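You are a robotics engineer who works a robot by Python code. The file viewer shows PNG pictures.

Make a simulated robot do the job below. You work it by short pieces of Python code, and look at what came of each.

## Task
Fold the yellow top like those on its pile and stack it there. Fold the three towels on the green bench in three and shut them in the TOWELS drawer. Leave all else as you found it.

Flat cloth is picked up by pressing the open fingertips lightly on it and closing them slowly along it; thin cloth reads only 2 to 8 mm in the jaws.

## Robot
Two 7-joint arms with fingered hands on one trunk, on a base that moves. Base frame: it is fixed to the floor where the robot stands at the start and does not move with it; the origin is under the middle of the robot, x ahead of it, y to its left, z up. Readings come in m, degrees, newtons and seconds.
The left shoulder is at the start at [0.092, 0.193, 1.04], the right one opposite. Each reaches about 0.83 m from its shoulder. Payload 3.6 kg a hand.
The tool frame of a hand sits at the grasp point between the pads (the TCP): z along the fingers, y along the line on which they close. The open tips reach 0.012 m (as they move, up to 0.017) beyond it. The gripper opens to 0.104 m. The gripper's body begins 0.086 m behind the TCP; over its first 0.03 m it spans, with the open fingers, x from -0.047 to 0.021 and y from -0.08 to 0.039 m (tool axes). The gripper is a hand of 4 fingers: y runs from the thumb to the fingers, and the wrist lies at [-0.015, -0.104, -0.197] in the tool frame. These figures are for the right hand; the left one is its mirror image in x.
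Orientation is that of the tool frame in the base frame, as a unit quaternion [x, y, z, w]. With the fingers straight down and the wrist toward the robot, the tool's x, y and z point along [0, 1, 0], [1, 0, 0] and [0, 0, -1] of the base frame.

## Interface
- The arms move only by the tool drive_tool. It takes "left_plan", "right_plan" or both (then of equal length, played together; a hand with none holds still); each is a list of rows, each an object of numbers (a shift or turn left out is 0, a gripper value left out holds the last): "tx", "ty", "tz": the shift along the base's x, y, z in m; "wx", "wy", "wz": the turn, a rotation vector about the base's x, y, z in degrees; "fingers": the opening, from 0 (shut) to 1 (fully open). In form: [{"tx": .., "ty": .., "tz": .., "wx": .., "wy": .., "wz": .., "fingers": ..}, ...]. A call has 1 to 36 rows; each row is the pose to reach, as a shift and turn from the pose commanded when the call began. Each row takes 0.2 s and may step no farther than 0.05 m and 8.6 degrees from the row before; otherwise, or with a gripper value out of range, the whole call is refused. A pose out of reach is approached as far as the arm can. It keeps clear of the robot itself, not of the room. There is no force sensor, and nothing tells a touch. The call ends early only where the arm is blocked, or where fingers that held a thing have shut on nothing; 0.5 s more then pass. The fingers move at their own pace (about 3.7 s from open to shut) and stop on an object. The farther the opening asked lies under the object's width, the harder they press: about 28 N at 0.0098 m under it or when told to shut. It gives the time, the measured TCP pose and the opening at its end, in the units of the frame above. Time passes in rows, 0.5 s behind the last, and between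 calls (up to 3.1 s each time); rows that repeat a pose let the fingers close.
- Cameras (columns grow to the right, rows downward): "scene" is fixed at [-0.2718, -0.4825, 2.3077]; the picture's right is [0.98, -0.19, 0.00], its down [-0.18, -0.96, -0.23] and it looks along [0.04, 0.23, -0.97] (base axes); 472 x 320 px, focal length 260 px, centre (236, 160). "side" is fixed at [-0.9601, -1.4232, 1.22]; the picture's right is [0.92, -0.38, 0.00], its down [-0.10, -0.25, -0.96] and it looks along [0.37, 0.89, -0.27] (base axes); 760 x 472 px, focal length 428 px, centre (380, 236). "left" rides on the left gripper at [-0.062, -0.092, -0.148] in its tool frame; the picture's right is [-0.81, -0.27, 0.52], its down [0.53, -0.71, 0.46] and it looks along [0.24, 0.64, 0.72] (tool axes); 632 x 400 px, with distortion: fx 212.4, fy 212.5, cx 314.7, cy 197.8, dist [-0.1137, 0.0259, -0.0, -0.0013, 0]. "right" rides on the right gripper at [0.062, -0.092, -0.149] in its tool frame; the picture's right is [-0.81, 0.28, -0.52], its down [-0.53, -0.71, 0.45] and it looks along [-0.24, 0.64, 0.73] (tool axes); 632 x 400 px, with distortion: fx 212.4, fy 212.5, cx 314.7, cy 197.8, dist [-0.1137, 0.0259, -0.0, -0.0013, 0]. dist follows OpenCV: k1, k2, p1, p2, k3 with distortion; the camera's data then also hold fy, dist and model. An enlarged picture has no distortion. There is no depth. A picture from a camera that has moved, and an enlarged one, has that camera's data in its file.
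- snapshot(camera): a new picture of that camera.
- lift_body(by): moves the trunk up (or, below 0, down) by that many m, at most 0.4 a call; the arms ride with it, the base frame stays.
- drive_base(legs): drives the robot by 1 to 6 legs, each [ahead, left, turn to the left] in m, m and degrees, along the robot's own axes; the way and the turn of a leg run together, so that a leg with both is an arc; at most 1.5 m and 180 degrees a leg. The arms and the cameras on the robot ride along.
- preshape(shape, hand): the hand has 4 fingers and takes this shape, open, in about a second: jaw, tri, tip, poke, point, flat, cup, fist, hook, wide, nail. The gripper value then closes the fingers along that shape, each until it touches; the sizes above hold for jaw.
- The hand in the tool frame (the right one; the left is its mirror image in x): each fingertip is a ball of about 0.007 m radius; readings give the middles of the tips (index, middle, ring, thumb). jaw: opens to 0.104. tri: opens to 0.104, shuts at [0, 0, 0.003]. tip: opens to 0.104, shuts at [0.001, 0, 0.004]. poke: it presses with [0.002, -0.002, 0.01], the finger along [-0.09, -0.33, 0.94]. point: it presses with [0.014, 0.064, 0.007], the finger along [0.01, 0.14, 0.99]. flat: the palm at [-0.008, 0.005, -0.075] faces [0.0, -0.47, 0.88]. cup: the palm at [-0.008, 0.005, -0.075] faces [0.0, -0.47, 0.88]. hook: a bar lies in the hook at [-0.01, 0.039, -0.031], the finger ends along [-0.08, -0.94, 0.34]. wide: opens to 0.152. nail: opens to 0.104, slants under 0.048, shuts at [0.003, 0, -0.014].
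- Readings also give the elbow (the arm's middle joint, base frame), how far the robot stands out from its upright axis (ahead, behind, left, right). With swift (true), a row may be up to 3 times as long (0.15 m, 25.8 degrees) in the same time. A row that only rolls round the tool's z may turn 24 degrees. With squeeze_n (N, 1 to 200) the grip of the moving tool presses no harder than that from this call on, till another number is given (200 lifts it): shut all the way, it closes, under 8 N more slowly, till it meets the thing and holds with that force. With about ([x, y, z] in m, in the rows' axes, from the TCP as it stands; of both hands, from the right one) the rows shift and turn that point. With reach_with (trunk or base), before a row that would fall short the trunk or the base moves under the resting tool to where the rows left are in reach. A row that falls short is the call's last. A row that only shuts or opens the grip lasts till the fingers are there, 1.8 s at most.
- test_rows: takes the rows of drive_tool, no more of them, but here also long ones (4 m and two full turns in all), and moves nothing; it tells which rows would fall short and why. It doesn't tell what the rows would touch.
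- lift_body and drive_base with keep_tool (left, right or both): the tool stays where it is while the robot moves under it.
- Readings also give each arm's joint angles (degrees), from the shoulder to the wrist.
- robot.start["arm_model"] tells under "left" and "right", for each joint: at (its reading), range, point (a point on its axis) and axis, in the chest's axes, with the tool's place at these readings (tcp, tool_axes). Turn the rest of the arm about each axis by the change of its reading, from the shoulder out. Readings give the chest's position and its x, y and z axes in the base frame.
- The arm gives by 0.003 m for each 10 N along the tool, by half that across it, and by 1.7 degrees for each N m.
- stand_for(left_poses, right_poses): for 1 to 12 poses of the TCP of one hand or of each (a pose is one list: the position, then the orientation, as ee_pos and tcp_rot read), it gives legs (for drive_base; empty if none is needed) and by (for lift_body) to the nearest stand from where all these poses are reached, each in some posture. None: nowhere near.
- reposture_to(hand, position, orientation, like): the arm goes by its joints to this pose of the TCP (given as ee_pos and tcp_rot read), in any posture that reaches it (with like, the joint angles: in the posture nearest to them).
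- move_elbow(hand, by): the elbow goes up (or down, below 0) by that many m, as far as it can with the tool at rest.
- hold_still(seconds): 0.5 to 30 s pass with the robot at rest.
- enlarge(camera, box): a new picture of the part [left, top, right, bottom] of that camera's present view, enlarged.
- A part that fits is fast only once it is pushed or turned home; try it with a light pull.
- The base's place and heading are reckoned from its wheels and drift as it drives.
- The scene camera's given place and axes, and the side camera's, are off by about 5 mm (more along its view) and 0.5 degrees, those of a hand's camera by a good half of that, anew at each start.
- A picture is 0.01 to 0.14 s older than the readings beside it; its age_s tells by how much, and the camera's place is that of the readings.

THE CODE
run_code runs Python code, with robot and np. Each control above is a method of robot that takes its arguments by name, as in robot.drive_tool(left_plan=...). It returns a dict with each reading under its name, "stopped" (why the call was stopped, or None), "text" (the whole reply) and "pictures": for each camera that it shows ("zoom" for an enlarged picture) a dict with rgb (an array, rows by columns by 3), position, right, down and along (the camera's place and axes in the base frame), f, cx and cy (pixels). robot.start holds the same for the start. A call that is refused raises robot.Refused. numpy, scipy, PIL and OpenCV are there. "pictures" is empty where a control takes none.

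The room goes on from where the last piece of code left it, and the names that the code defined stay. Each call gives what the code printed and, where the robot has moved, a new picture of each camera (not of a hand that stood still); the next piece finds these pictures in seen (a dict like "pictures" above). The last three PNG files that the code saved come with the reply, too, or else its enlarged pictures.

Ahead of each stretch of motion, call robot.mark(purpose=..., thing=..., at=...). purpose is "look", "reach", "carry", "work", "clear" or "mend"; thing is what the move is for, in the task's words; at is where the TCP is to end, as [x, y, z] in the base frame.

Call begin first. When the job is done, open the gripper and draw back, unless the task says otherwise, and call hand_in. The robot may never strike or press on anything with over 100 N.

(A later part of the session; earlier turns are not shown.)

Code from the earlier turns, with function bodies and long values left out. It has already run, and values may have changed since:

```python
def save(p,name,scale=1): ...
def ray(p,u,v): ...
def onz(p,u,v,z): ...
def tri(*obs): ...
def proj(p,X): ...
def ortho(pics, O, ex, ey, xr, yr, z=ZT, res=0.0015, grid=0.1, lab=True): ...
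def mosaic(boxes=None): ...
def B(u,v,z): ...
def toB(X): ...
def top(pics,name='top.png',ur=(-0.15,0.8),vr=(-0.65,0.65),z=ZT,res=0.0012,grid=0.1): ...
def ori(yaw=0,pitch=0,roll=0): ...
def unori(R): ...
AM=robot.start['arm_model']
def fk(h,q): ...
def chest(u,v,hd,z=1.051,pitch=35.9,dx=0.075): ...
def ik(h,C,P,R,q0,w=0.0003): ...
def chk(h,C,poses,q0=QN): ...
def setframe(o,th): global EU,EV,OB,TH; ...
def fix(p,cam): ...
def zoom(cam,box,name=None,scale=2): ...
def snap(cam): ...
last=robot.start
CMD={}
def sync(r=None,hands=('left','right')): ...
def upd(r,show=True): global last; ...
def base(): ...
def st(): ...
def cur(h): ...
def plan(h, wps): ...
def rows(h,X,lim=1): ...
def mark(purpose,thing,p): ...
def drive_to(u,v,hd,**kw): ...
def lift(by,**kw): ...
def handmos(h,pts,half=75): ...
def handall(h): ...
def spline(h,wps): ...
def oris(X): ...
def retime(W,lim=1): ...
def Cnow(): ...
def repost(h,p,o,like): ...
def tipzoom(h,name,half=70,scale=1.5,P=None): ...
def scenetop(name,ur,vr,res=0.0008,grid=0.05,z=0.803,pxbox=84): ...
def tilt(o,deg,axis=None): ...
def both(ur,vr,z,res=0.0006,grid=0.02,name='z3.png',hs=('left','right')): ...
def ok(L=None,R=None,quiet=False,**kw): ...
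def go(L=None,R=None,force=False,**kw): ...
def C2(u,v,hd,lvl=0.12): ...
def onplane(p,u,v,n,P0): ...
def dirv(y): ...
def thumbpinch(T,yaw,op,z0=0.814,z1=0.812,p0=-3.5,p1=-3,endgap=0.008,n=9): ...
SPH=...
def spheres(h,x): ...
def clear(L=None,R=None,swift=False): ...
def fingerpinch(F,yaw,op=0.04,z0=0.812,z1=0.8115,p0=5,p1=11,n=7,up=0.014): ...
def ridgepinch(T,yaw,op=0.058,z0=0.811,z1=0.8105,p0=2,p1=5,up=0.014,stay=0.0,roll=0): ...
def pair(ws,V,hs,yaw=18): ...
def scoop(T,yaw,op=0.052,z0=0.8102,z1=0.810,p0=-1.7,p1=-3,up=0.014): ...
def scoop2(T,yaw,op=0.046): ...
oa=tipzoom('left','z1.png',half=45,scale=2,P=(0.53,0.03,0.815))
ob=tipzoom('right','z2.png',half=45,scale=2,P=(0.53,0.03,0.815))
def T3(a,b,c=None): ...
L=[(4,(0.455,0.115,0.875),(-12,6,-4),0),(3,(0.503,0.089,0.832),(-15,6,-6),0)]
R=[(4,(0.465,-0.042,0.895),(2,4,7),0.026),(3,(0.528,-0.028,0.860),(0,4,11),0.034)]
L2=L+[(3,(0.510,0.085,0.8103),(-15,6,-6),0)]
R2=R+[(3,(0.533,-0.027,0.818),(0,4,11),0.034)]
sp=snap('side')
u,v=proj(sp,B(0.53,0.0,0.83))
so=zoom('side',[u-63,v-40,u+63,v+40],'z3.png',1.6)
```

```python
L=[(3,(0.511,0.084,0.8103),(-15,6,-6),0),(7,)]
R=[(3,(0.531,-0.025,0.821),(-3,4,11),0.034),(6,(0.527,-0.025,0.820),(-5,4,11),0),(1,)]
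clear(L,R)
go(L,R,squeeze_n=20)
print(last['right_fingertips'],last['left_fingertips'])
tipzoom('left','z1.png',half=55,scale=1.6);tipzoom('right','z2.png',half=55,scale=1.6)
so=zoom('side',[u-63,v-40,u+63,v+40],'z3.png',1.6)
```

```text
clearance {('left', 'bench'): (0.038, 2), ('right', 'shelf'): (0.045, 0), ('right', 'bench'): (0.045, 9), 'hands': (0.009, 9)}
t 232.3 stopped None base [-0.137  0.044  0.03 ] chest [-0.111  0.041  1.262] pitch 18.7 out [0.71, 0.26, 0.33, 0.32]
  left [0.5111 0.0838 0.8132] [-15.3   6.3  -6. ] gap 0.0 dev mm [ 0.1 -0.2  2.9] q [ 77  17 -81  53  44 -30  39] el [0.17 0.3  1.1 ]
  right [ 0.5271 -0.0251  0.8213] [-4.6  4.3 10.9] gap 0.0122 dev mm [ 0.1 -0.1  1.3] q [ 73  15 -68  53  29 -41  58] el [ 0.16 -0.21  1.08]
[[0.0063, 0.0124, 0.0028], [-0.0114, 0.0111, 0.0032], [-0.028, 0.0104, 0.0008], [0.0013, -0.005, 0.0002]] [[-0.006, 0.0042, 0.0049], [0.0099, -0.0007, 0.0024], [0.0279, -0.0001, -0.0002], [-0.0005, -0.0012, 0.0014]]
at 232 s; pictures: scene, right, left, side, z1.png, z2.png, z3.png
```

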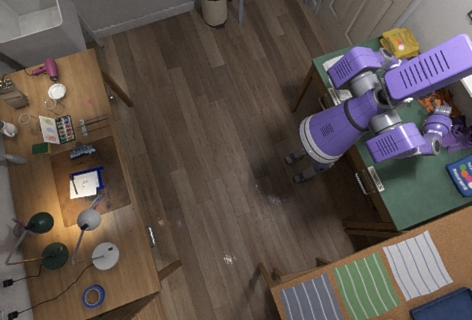

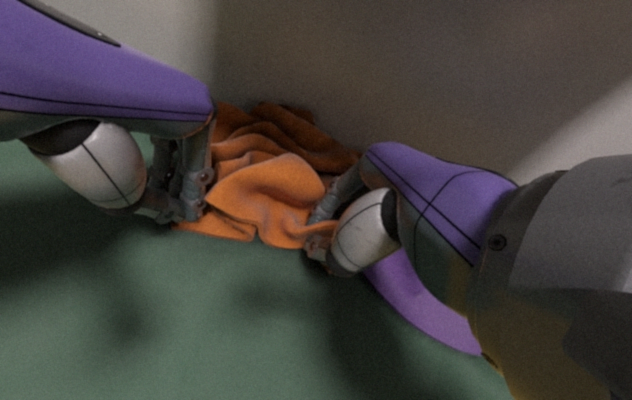

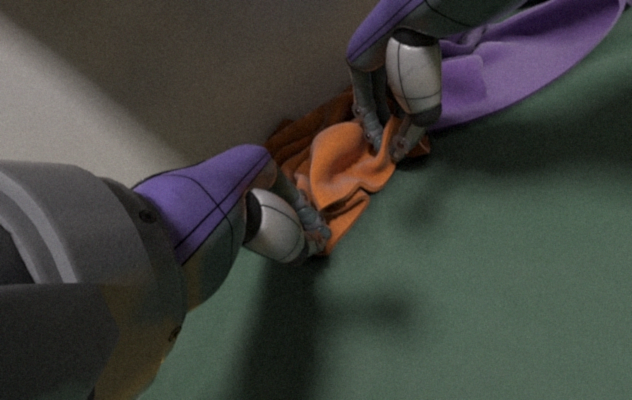

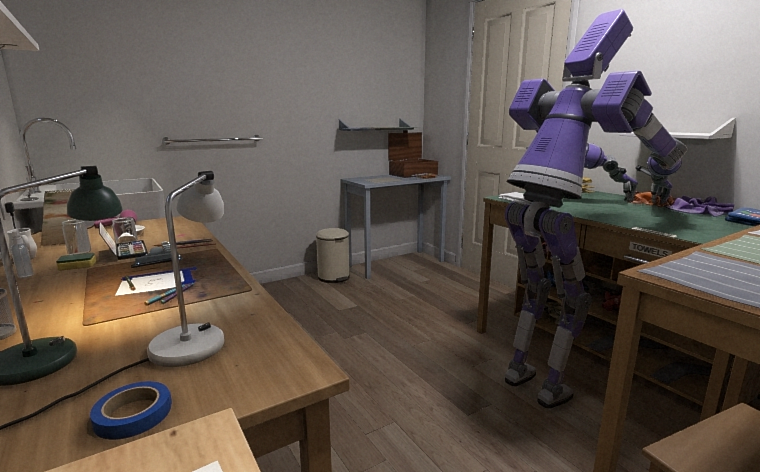

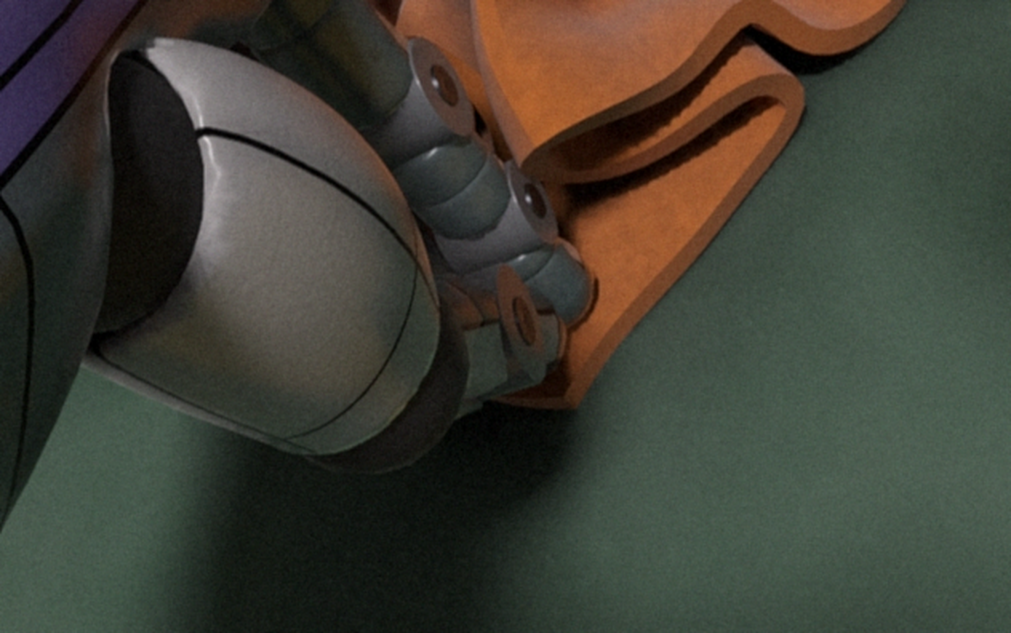

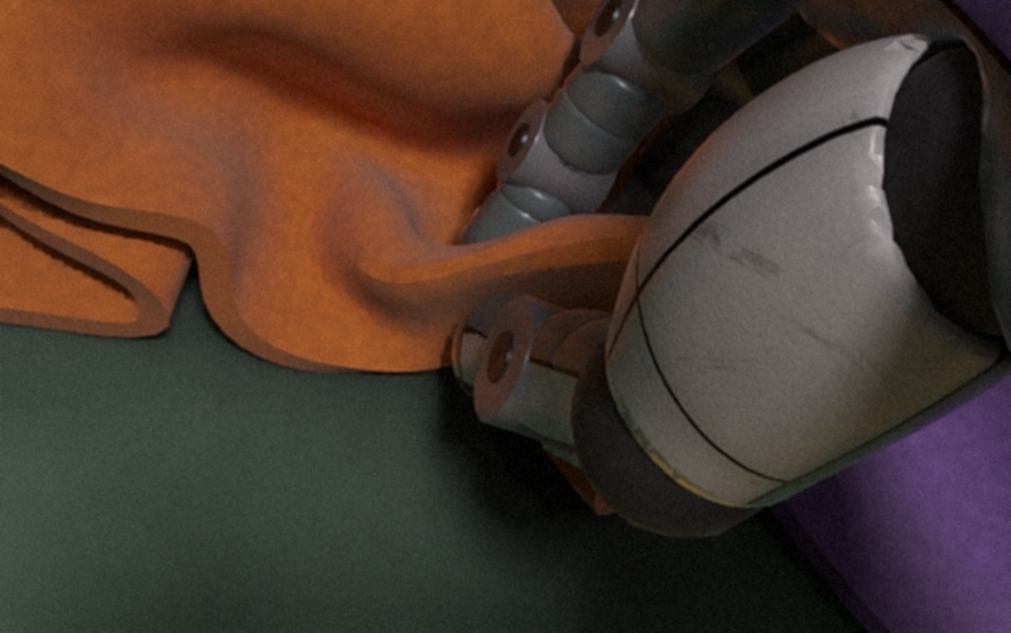

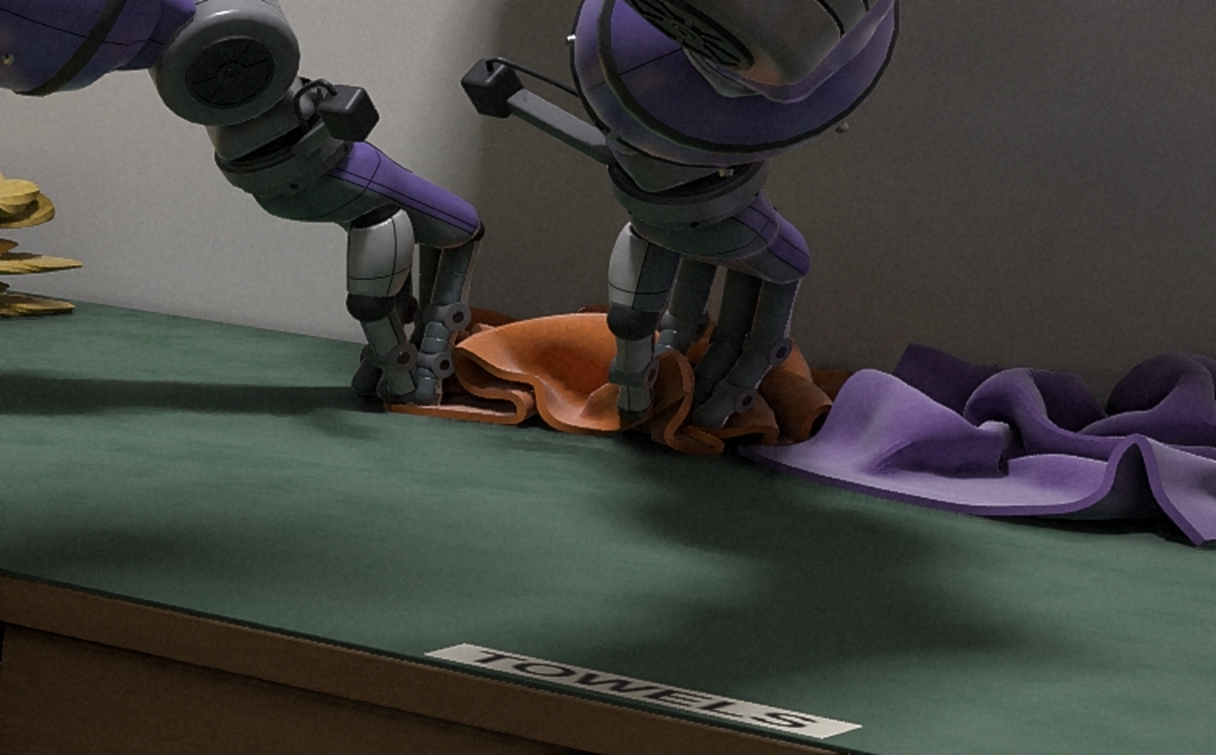

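```python
mark('work','orange towel',(0.375,0.06,0.815))
L=[(3,(0.480,0.108,0.8105),(-17,6,-5),0),(3,(0.43,0.148,0.8105),(-21,6,-3),0),(4,(0.365,0.183,0.8105),(-25,6,-2),0)]
R=[(3,(0.490,-0.036,0.826),(-2,4,8),0),(3,(0.437,-0.050,0.827),(3,4,5),0),(4,(0.375,-0.056,0.825),(8,4,2),0)]
clear(L,R)
go(L,R)
print(last['right_fingertips'])
P=both((0.30,0.70),(-0.16,0.28),0.803,0.0007,name='z1.png')
tipzoom('left','z2.png',half=70,scale=1.5)
sp=snap('side');u,v=proj(sp,B(0.47,0.04,0.83));so=zoom('side',[u-80,v-50,u+80,v+50],'z3.png',1.6)
```

```text
clearance {('left', 'bench'): (0.038, 0), ('right', 'bench'): (0.048, 0), 'hands': (0.016, 0)}
t 234.9 stopped None base [-0.137  0.044  0.03 ] chest [-0.111  0.04   1.262] pitch 18.7 out [0.56, 0.26, 0.48, 0.44]
  left [0.3663 0.1819 0.8132] [-24.9   6.6  -2.3] gap 0.0 dev mm [ 1.3 -1.1  2.7] q [ 66  49 -81  98  28 -34  48] el [0.08 0.45 1.11]
  right [ 0.3748 -0.0564  0.8254] [7.8 4.  2.1] gap 0.0084 dev mm [-0.2 -0.4  0.4] q [ 61  38 -72 100  17 -58  64] el [ 0.09 -0.32  1.07]
[[0.0081, 0.012, 0.0036], [-0.0114, 0.0111, 0.0032], [-0.0276, 0.0061, 0.0015], [0.0031, -0.0052, 0.0011]]
at 235 s; pictures: scene, right, left, side, z1.png, z2.png, z3.png
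```

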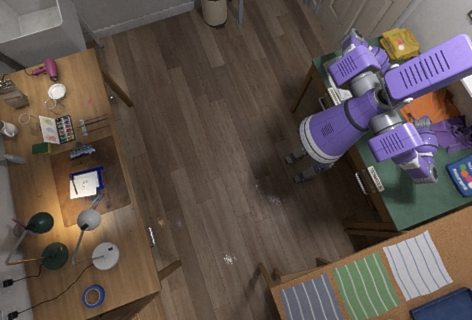

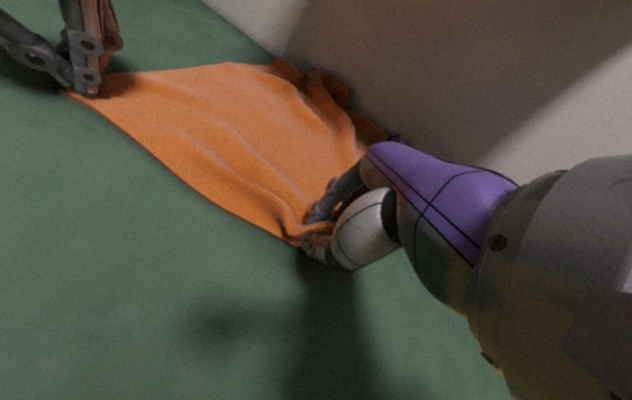

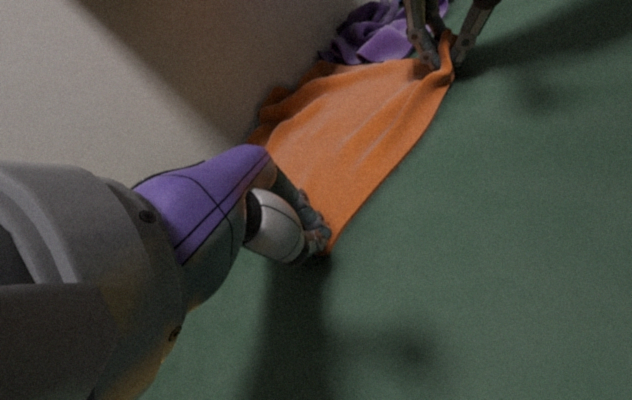

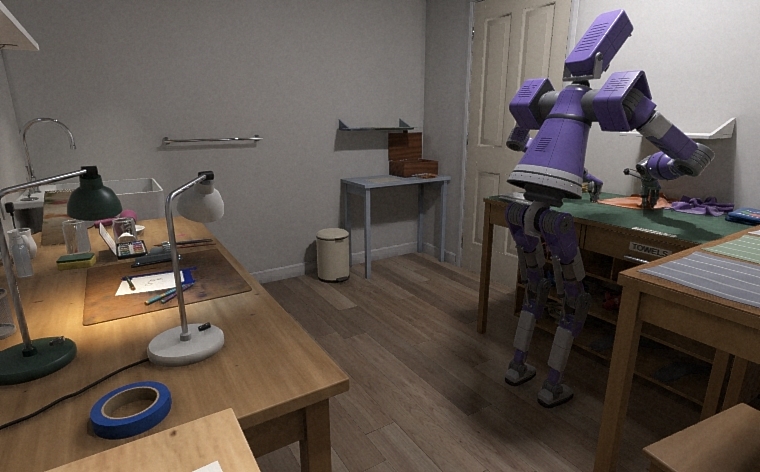

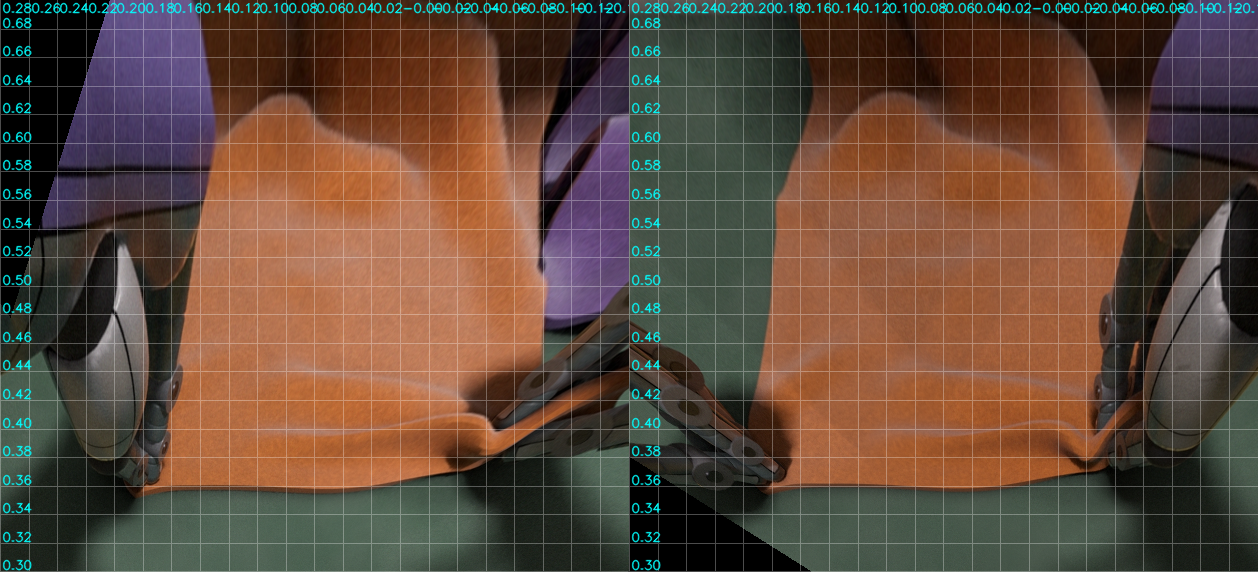

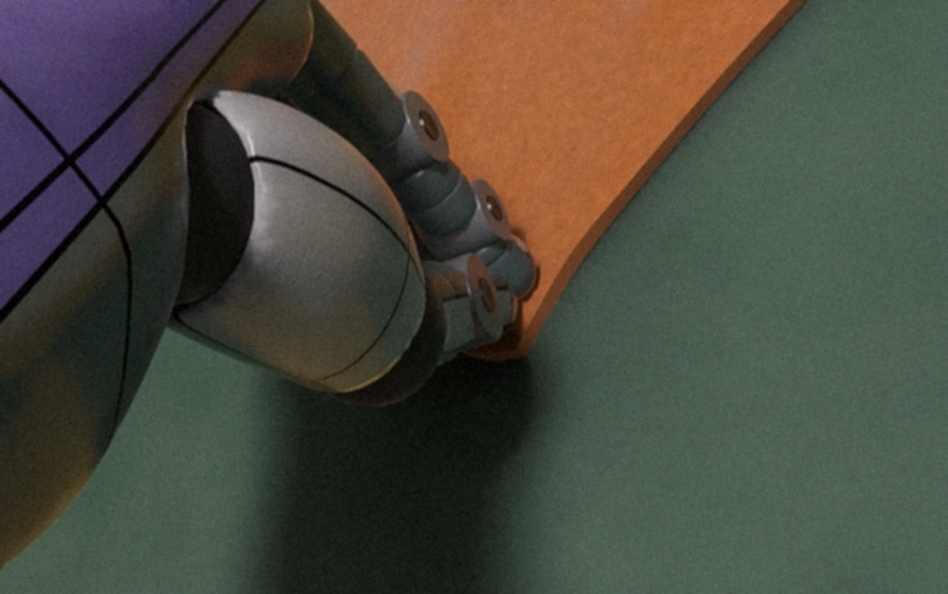

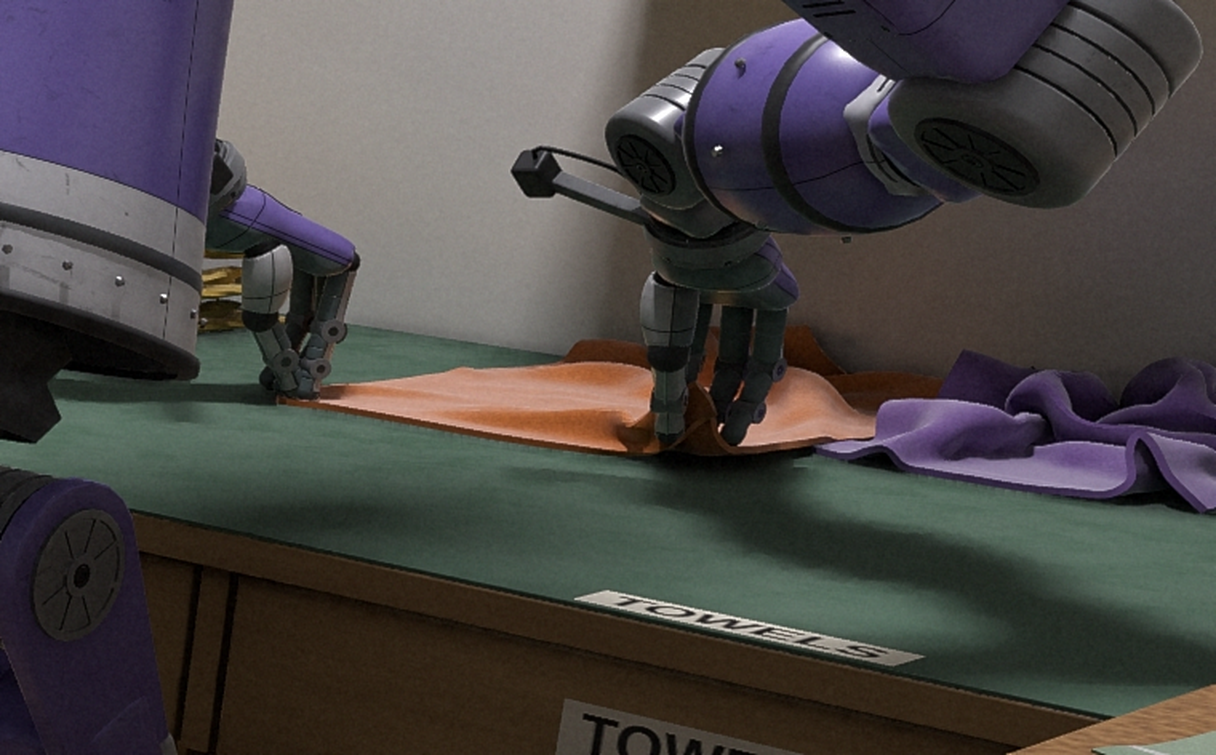

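```python
mark('work','orange towel',(0.215,0.064,0.815))
L=[(2,(0.335,0.184,0.8105),(-25,6,-2),0),(5,(0.235,0.186,0.8105),(-24,6,-2),0),(2,(0.210,0.186,0.8105),(-24,6,-2),0)]
R=[(2,(0.340,-0.055,0.824),(9,4,2),0),(5,(0.235,-0.053,0.822),(12,4,2),0),(2,(0.210,-0.053,0.822),(12,4,2),0)]
clear(L,R)
go(L,R)
print(last['right_fingertips'])
P=both((0.16,0.70),(-0.16,0.28),0.803,0.0007,name='z1.png')
sp=snap('side');u,v=proj(sp,B(0.42,0.04,0.83));so=zoom('side',[u-80,v-50,u+80,v+50],'z3.png',1.6)
Ps=scenetop('z2.png',(0.15,0.72),(-0.35,0.3),res=0.001)
```

```text
clearance {('left', 'bench'): (0.039, 0)}
t 237.2 stopped None base [-0.137  0.044  0.03 ] chest [-0.111  0.04   1.262] pitch 18.7 out [0.4, 0.26, 0.52, 0.48]
  left [0.2105 0.185  0.8133] [-24.2   6.4  -1.9] gap 0.0 dev mm [ 0.5 -1.   2.8] q [ 45  63 -77 126  -1 -45  67] el [-0.01  0.5   1.11]
  right [ 0.2098 -0.0532  0.8224] [12.1  4.1  1.9] gap 0.0081 dev mm [-0.2 -0.2  0.4] q [ 46  50 -78 128  -2 -68  75] el [ 0.02 -0.37  1.06]
[[0.0081, 0.012, 0.0036], [-0.0114, 0.0111, 0.0032], [-0.0276, 0.0061, 0.0015], [0.0031, -0.0052, 0.0011]]
at 237 s; pictures: scene, right, left, side, z1.png, z3.png, z2.png
```

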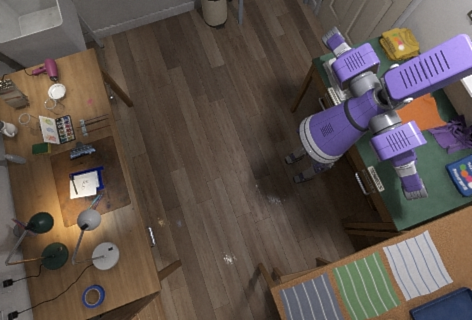

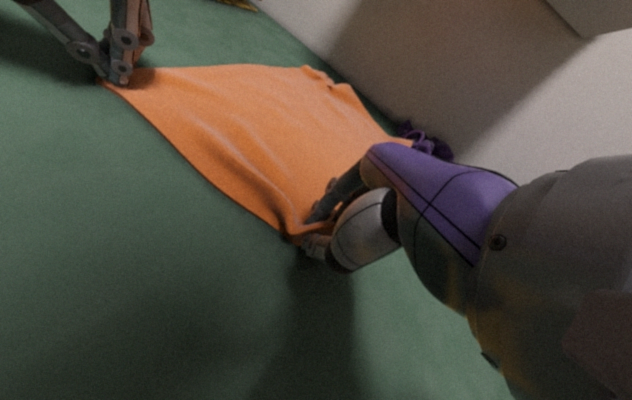

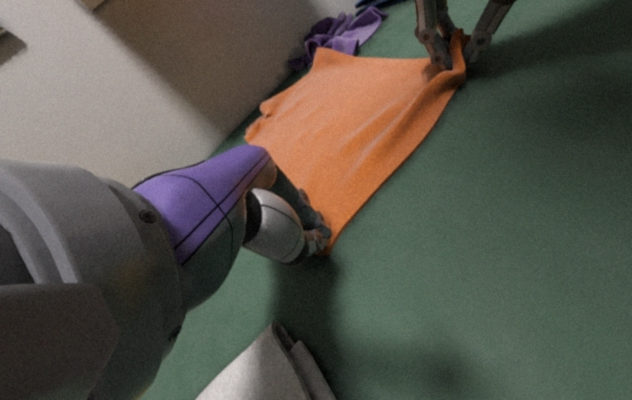

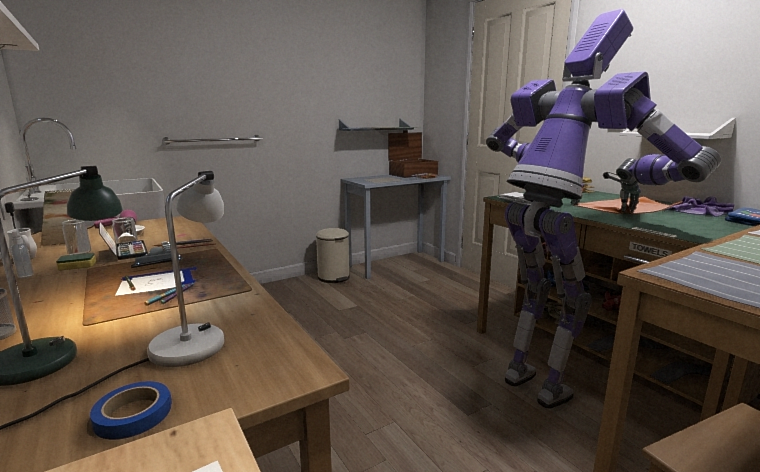

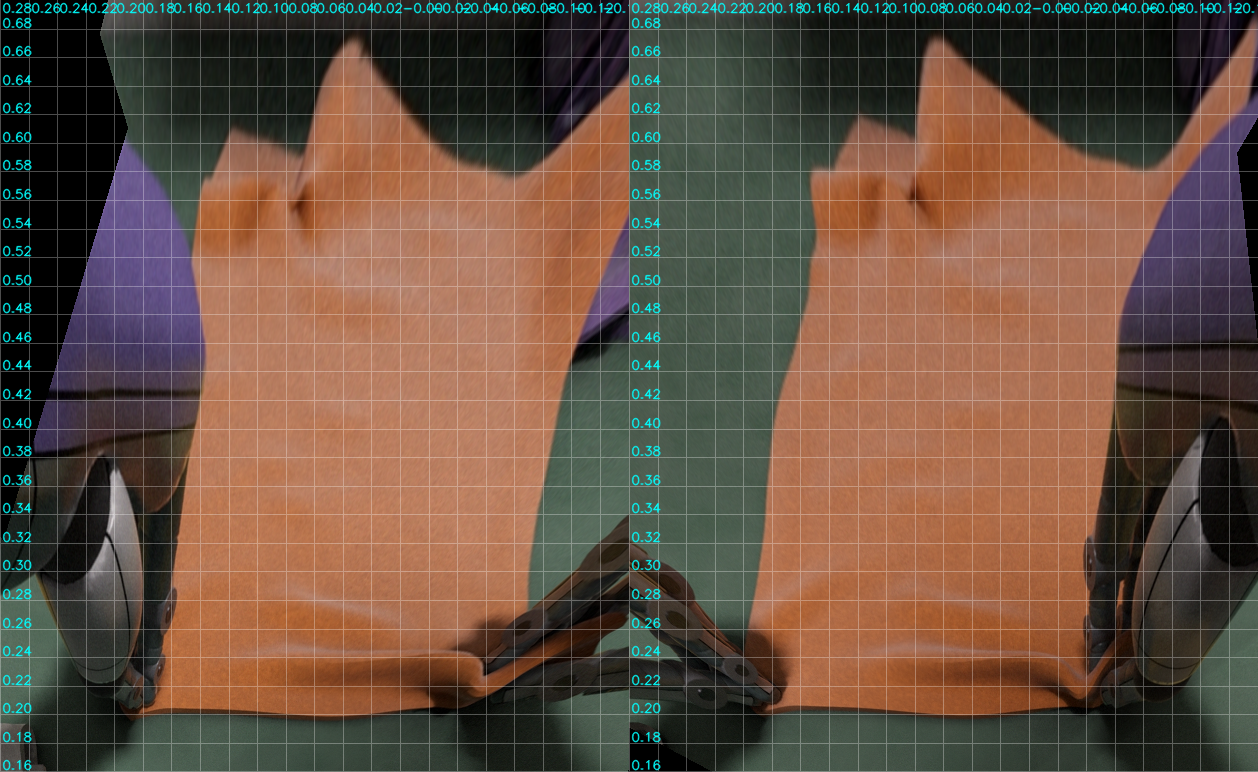

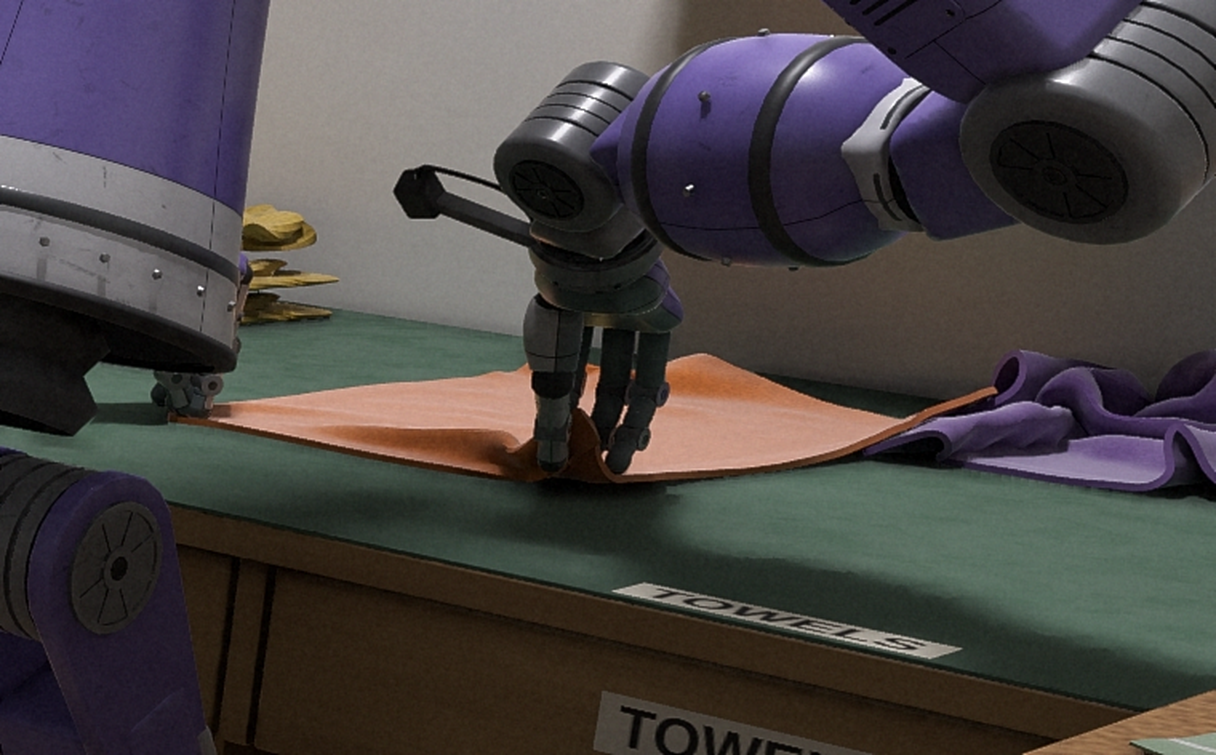

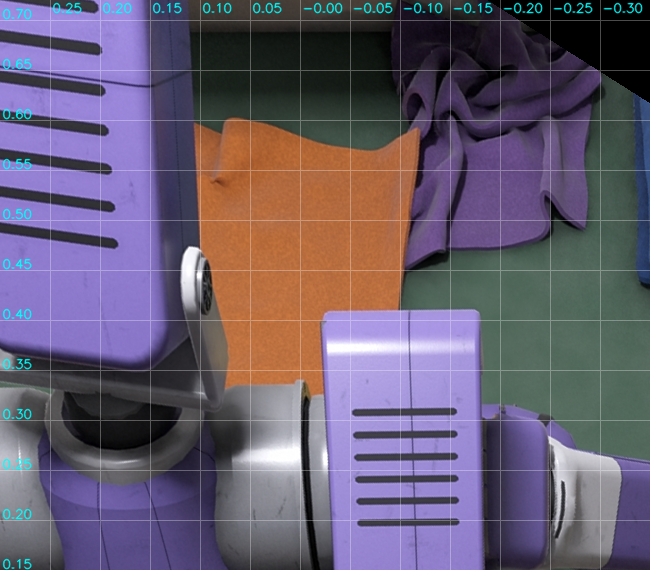

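```python
tipzoom('left','z1.png',half=40,scale=1.8,P=(0.55,0.04,0.81));tipzoom('right','z2.png',half=34,scale=1.8,P=(0.55,0.08,0.81))
```

```text
at 237 s; pictures: z1.png, z2.png
```

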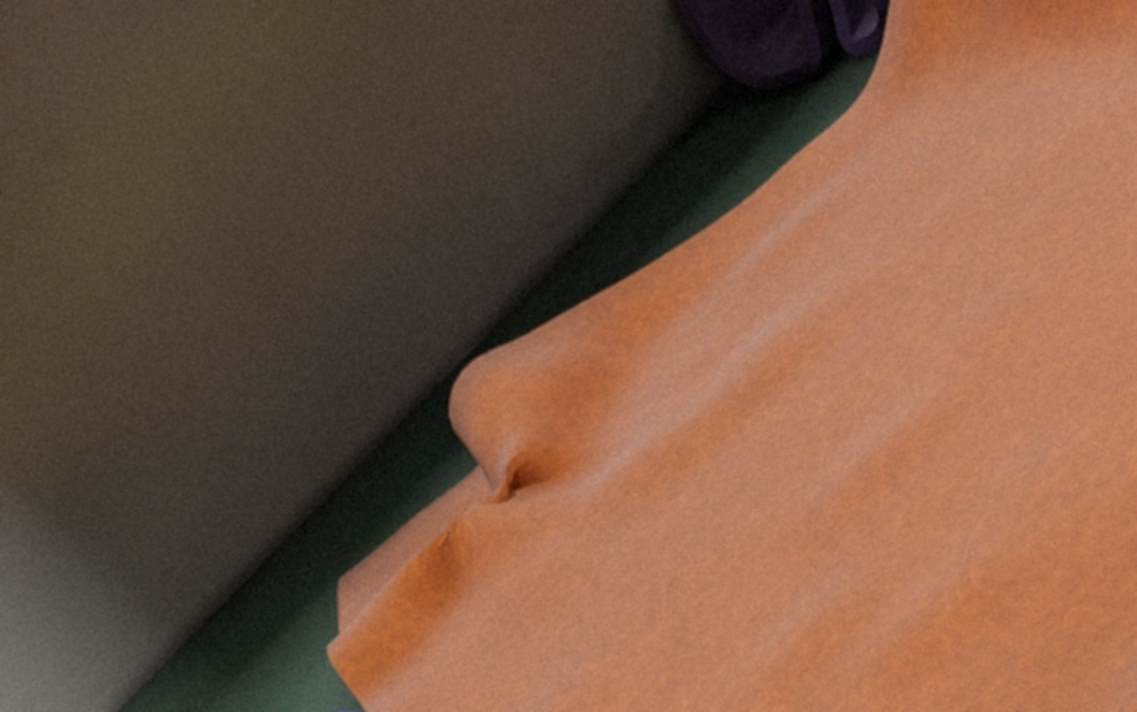

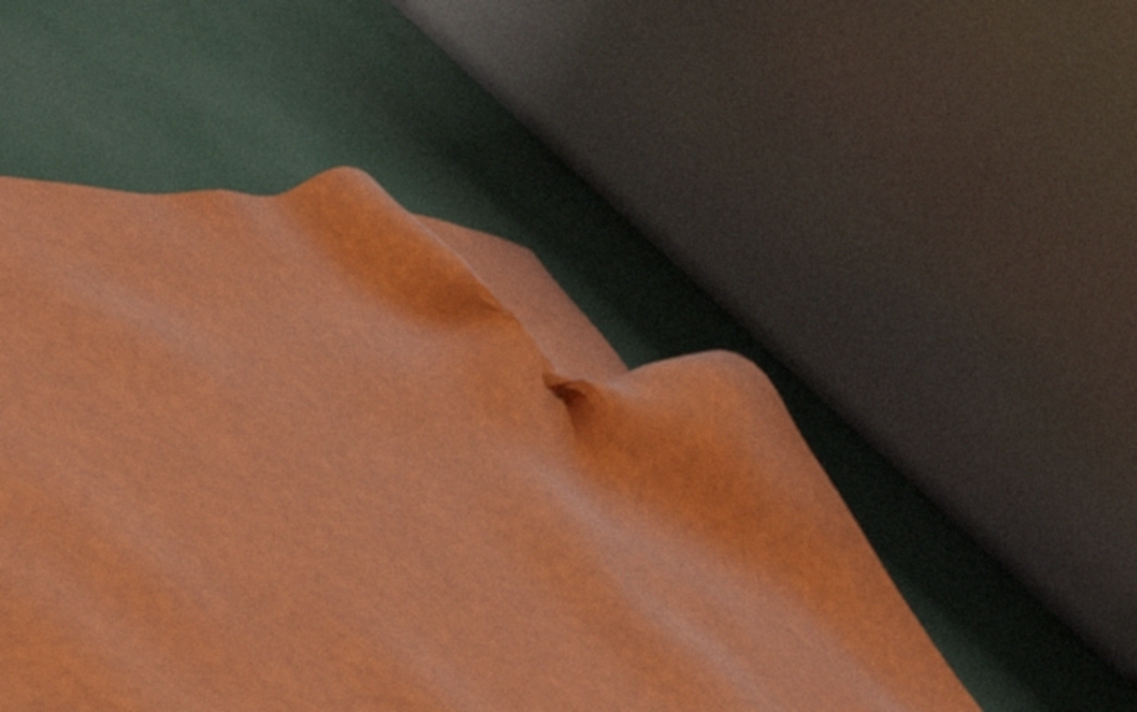

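```python
print(AM['left']['range'])
for bu in(-0.305,-0.29,-0.275):
    C=chest(bu,0.055,0,1.262,18.7,0.027);print(bu)
    chk('left',C,[(0.03,0.186,0.8105,-24,2,-2),(0.405,0.165,0.81,-6,-1.7,0),(0.085,0.175,0.832)+tuple(tilt((-6,0,0),42)),(0.04,0.175,0.85)+tuple(tilt((-6,0,0),36))],last['left_joint angles'])
    chk('right',C,[(0.03,-0.053,0.82,12,0,2),(0.405,-0.06,0.81,6,-1.7,0),(0.085,-0.06,0.832)+tuple(tilt((6,0,0),42)),(0.04,-0.06,0.85)+tuple(tilt((6,0,0),36))],last['right_joint angles'])
```

```text
[[-66.0, 170.0], [-23.0, 147.0], [-147.0, 147.0], [2.0, 144.0], [-164.0, 164.0], [-115.0, 115.0], [-172.0, 172.0]]
-0.305
left (0.03, 0.186, 0.8105, -24, 2, -2) err 0.000 0.0 [ 47  60 -79 127   4 -51  64] elbow [-0.17  0.5   1.1 ]
left (0.405, 0.165, 0.81, -6, -1.7, 0) err 0.007 4.8 [ 81   0 -58  13  44 -30  12] elbow [0.02 0.22 1.12]
left (0.085, 0.175, 0.832, np.float64(-8.050047951452285), np.float64(41.71801180254718), np.float64(5.376717014421139)) err 0.000 0.1 [  9  38 -50 114 110  51 -87] elbow [-0.28  0.42  1.  ]
left (0.04, 0.175, 0.85, np.float64(-7.402178063119152), np.float64(35.7722866088355), np.float64(4.342955506636079)) err 0.000 0.0 [  4  43 -52 126 118  56 -96] elbow [-0.3   0.44  1.01]
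right (0.03, -0.053, 0.82, 12, 0, 2) err 0.000 0.0 [ 47  52 -78 130   3 -68  74] elbow [-0.15 -0.37  1.07]
right (0.405, -0.06, 0.81, 6, -1.7, 0) err 0.006 4.7 [ 81   0 -55  12  43 -30  10] elbow [ 0.02 -0.11  1.12]
right (0.085, -0.06, 0.832, np.float64(8.050047951452257), np.float64(41.718011802547174), np.float64(-5.376717014421134)) err 0.000 0.1 [  6  36 -47 114 109  48 -89] elbow [-0.3  -0.3   0.99]
right (0.04, -0.06, 0.85, np.float64(7.402178063119152), np.float64(35.7722866088355), np.float64(-4.3429555066360805)) err 0.000 0.0 [  1  40 -48 126 118  53 -99] elbow [-0.32 -0.32  1.01]
-0.29
left (0.03, 0.186, 0.8105, -24, 2, -2) err 0.000 0.0 [ 45  61 -79 129   2 -52  66] elbow [-0.16  0.51  1.1 ]
left (0.405, 0.165, 0.81, -6, -1.7, 0) err 0.002 1.3 [ 80   0 -54  14  43 -34  11] elbow [0.04 0.22 1.12]
left (0.085, 0.175, 0.832, np.float64(-8.050047951452285), np.float64(41.71801180254718), np.float64(5.376717014421139)) err 0.000 0.2 [ -4  30 -36 116 104  39 -92] elbow [-0.33  0.39  0.99]
left (0.04, 0.175, 0.85, np.float64(-7.402178063119152), np.float64(35.7722866088355), np.float64(4.342955506636079)) err 0.000 0.0 [ -10   34  -37  127  114   44 -103] elbow [-0.35  0.41  1.01]
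right (0.03, -0.053, 0.82, 12, 0, 2) err 0.000 0.0 [ 45  53 -79 132   0 -69  75] elbow [-0.15 -0.37  1.07]
right (0.405, -0.06, 0.81, 6, -1.7, 0) err 0.001 1.1 [ 80   0 -52  14  42 -35   9] elbow [ 0.04 -0.12  1.12]
right (0.085, -0.06, 0.832, np.float64(8.050047951452257), np.float64(41.718011802547174), np.float64(-5.376717014421134)) err 0.000 0.1 [ -4  28 -35 115 103  38 -93] elbow [-0.33 -0.27  0.99]
right (0.04, -0.06, 0.85, np.float64(7.402178063119152), np.float64(35.7722866088355), np.float64(-4.3429555066360805)) err 0.000 0.0 [ -10   33  -37  127  114   44 -104] elbow [-0.35 -0.29  1.01]
-0.275
left (0.03, 0.186, 0.8105, -24, 2, -2) err 0.000 0.0 [ 43  62 -79 131  -1 -53  67] elbow [-0.15  0.51  1.1 ]
left (0.405, 0.165, 0.81, -6, -1.7, 0) err 0.000 0.2 [ 77   8 -61  32  41 -41  22] elbow [0.04 0.26 1.1 ]
left (0.085, 0.175, 0.832, np.float64(-8.050047951452285), np.float64(41.71801180254718), np.float64(5.376717014421139)) err 0.000 0.1 [ 22  46 -73 117 -69 -67 100] elbow [-0.21  0.45  1.02]
left (0.04, 0.175, 0.85, np.float64(-7.402178063119152), np.float64(35.7722866088355), np.float64(4.342955506636079)) err 0.000 0.0 [ 18  50 -75 128 -64 -71  93] elbow [-0.22  0.47  1.03]
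right (0.03, -0.053, 0.82, 12, 0, 2) err 0.000 0.0 [ 43  54 -80 133  -2 -70  76] elbow [-0.14 -0.37  1.07]
right (0.405, -0.06, 0.81, 6, -1.7, 0) err 0.000 0.2 [ 77   8 -60  32  41 -41  21] elbow [ 0.04 -0.16  1.1 ]
right (0.085, -0.06, 0.832, np.float64(8.050047951452257), np.float64(41.718011802547174), np.float64(-5.376717014421134)) err 0.000 0.1 [ 31  47 -84 117 -66 -74 102] elbow [-0.18 -0.35  1.03]
right (0.04, -0.06, 0.85, np.float64(7.402178063119152), np.float64(35.7722866088355), np.float64(-4.3429555066360805)) err 0.000 0.0 [ 28  50 -86 128 -62 -78  95] elbow [-0.19 -0.36  1.04]
at 237 s; pictures: none, as the robot has not moved
```

```python
mark('work','orange towel',(0.035,0.064,0.815))
drive_to(-0.272,0.055,0,keep_tool='both')
print(last['right_fingertips'],CMD)
```

```text
t 240.7 stopped None base [-0.271  0.054  0.13 ] chest [-0.246  0.052  1.262] pitch 18.8 out [0.53, 0.26, 0.48, 0.46]
  left [0.2101 0.1857 0.8131] [-24.2   6.3  -2. ] gap 0.0 dev mm [0. 0. 0.] q [ 63  50 -80 103  23 -38  52] el [-0.07  0.46  1.1 ]
  right [ 0.2094 -0.0524  0.8223] [12.  4.  2.] gap 0.0081 dev mm [0. 0. 0.] q [ 59  43 -74 106  16 -56  63] el [-0.06 -0.33  1.07]
[[0.0081, 0.012, 0.0036], [-0.0114, 0.0111, 0.0032], [-0.0276, 0.0061, 0.0015], [0.0031, -0.0052, 0.0011]] {'left': (array([0.6904, 0.0933, 0.8131]), Rotation.from_matrix(array([[ 0.2546,  0.9621,  0.0975],
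                            [ 0.9664, -0.2496, -0.0609],
                            [-0.0343,  0.1098, -0.9934]]))), 'right': (array([ 0.7297, -0.1415,  0.8223]), Rotation.from_matrix(array([[-0.3706,  0.9273,  0.052 ],
                            [ 0.9281,  0.3676,  0.0589],
                            [ 0.0355,  0.0701, -0.9969]])))}
at 241 s; pictures: scene, side
```

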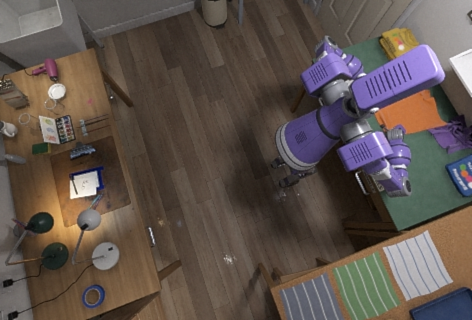

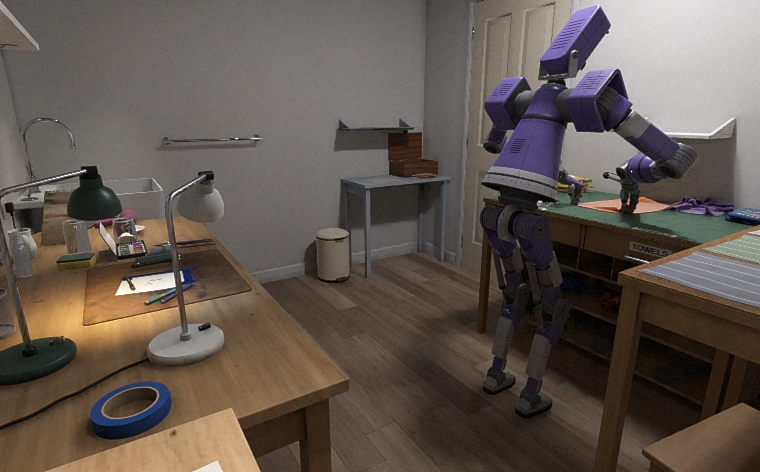

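```python
L=[(2,(0.175,0.186,0.8115),(-24,5,-2),0),(5,(0.06,0.186,0.8115),(-22,4,-2),0),(2,(0.032,0.186,0.8115),(-22,4,-2),0)]
R=[(2,(0.190,-0.052,0.822),(12,4,2),0),(5,(0.088,-0.051,0.820),(12,4,2),0),(2,(0.060,-0.051,0.818),(12,4,2),0)]
clear(L,R)
go(L,R)
print(last['right_fingertips'])
P=both((-0.02,0.50),(-0.16,0.28),0.803,0.0007,name='z1.png')
sp=snap('side');u,v=proj(sp,B(0.22,0.0,0.83));so=zoom('side',[u-80,v-50,u+80,v+50],'z3.png',1.6)
tipzoom('right','z2.png',half=60,scale=1.5)
```

```text
clearance {('left', 'bench'): (0.039, 4), ('right', 'bench'): (0.046, 8)}
t 243.1 stopped None base [-0.271  0.054  0.13 ] chest [-0.245  0.052  1.262] pitch 18.8 out [0.38, 0.26, 0.52, 0.49]
  left [0.0332 0.1851 0.8134] [-22.    4.3  -2.1] gap 0.0 dev mm [ 1.2 -0.9  1.9] q [ 40  62 -78 132  -6 -53  71] el [-0.16  0.51  1.1 ]
  right [ 0.0601 -0.0512  0.8181] [12.  4.  2.] gap 0.0081 dev mm [ 0.1 -0.2  0.1] q [ 42  52 -76 130  -5 -67  75] el [-0.14 -0.37  1.06]
[[0.0081, 0.012, 0.0036], [-0.0114, 0.0111, 0.0032], [-0.0276, 0.0061, 0.0015], [0.0031, -0.0052, 0.0011]]
at 243 s; pictures: scene, right, left, side, z1.png, z3.png, z2.png
```

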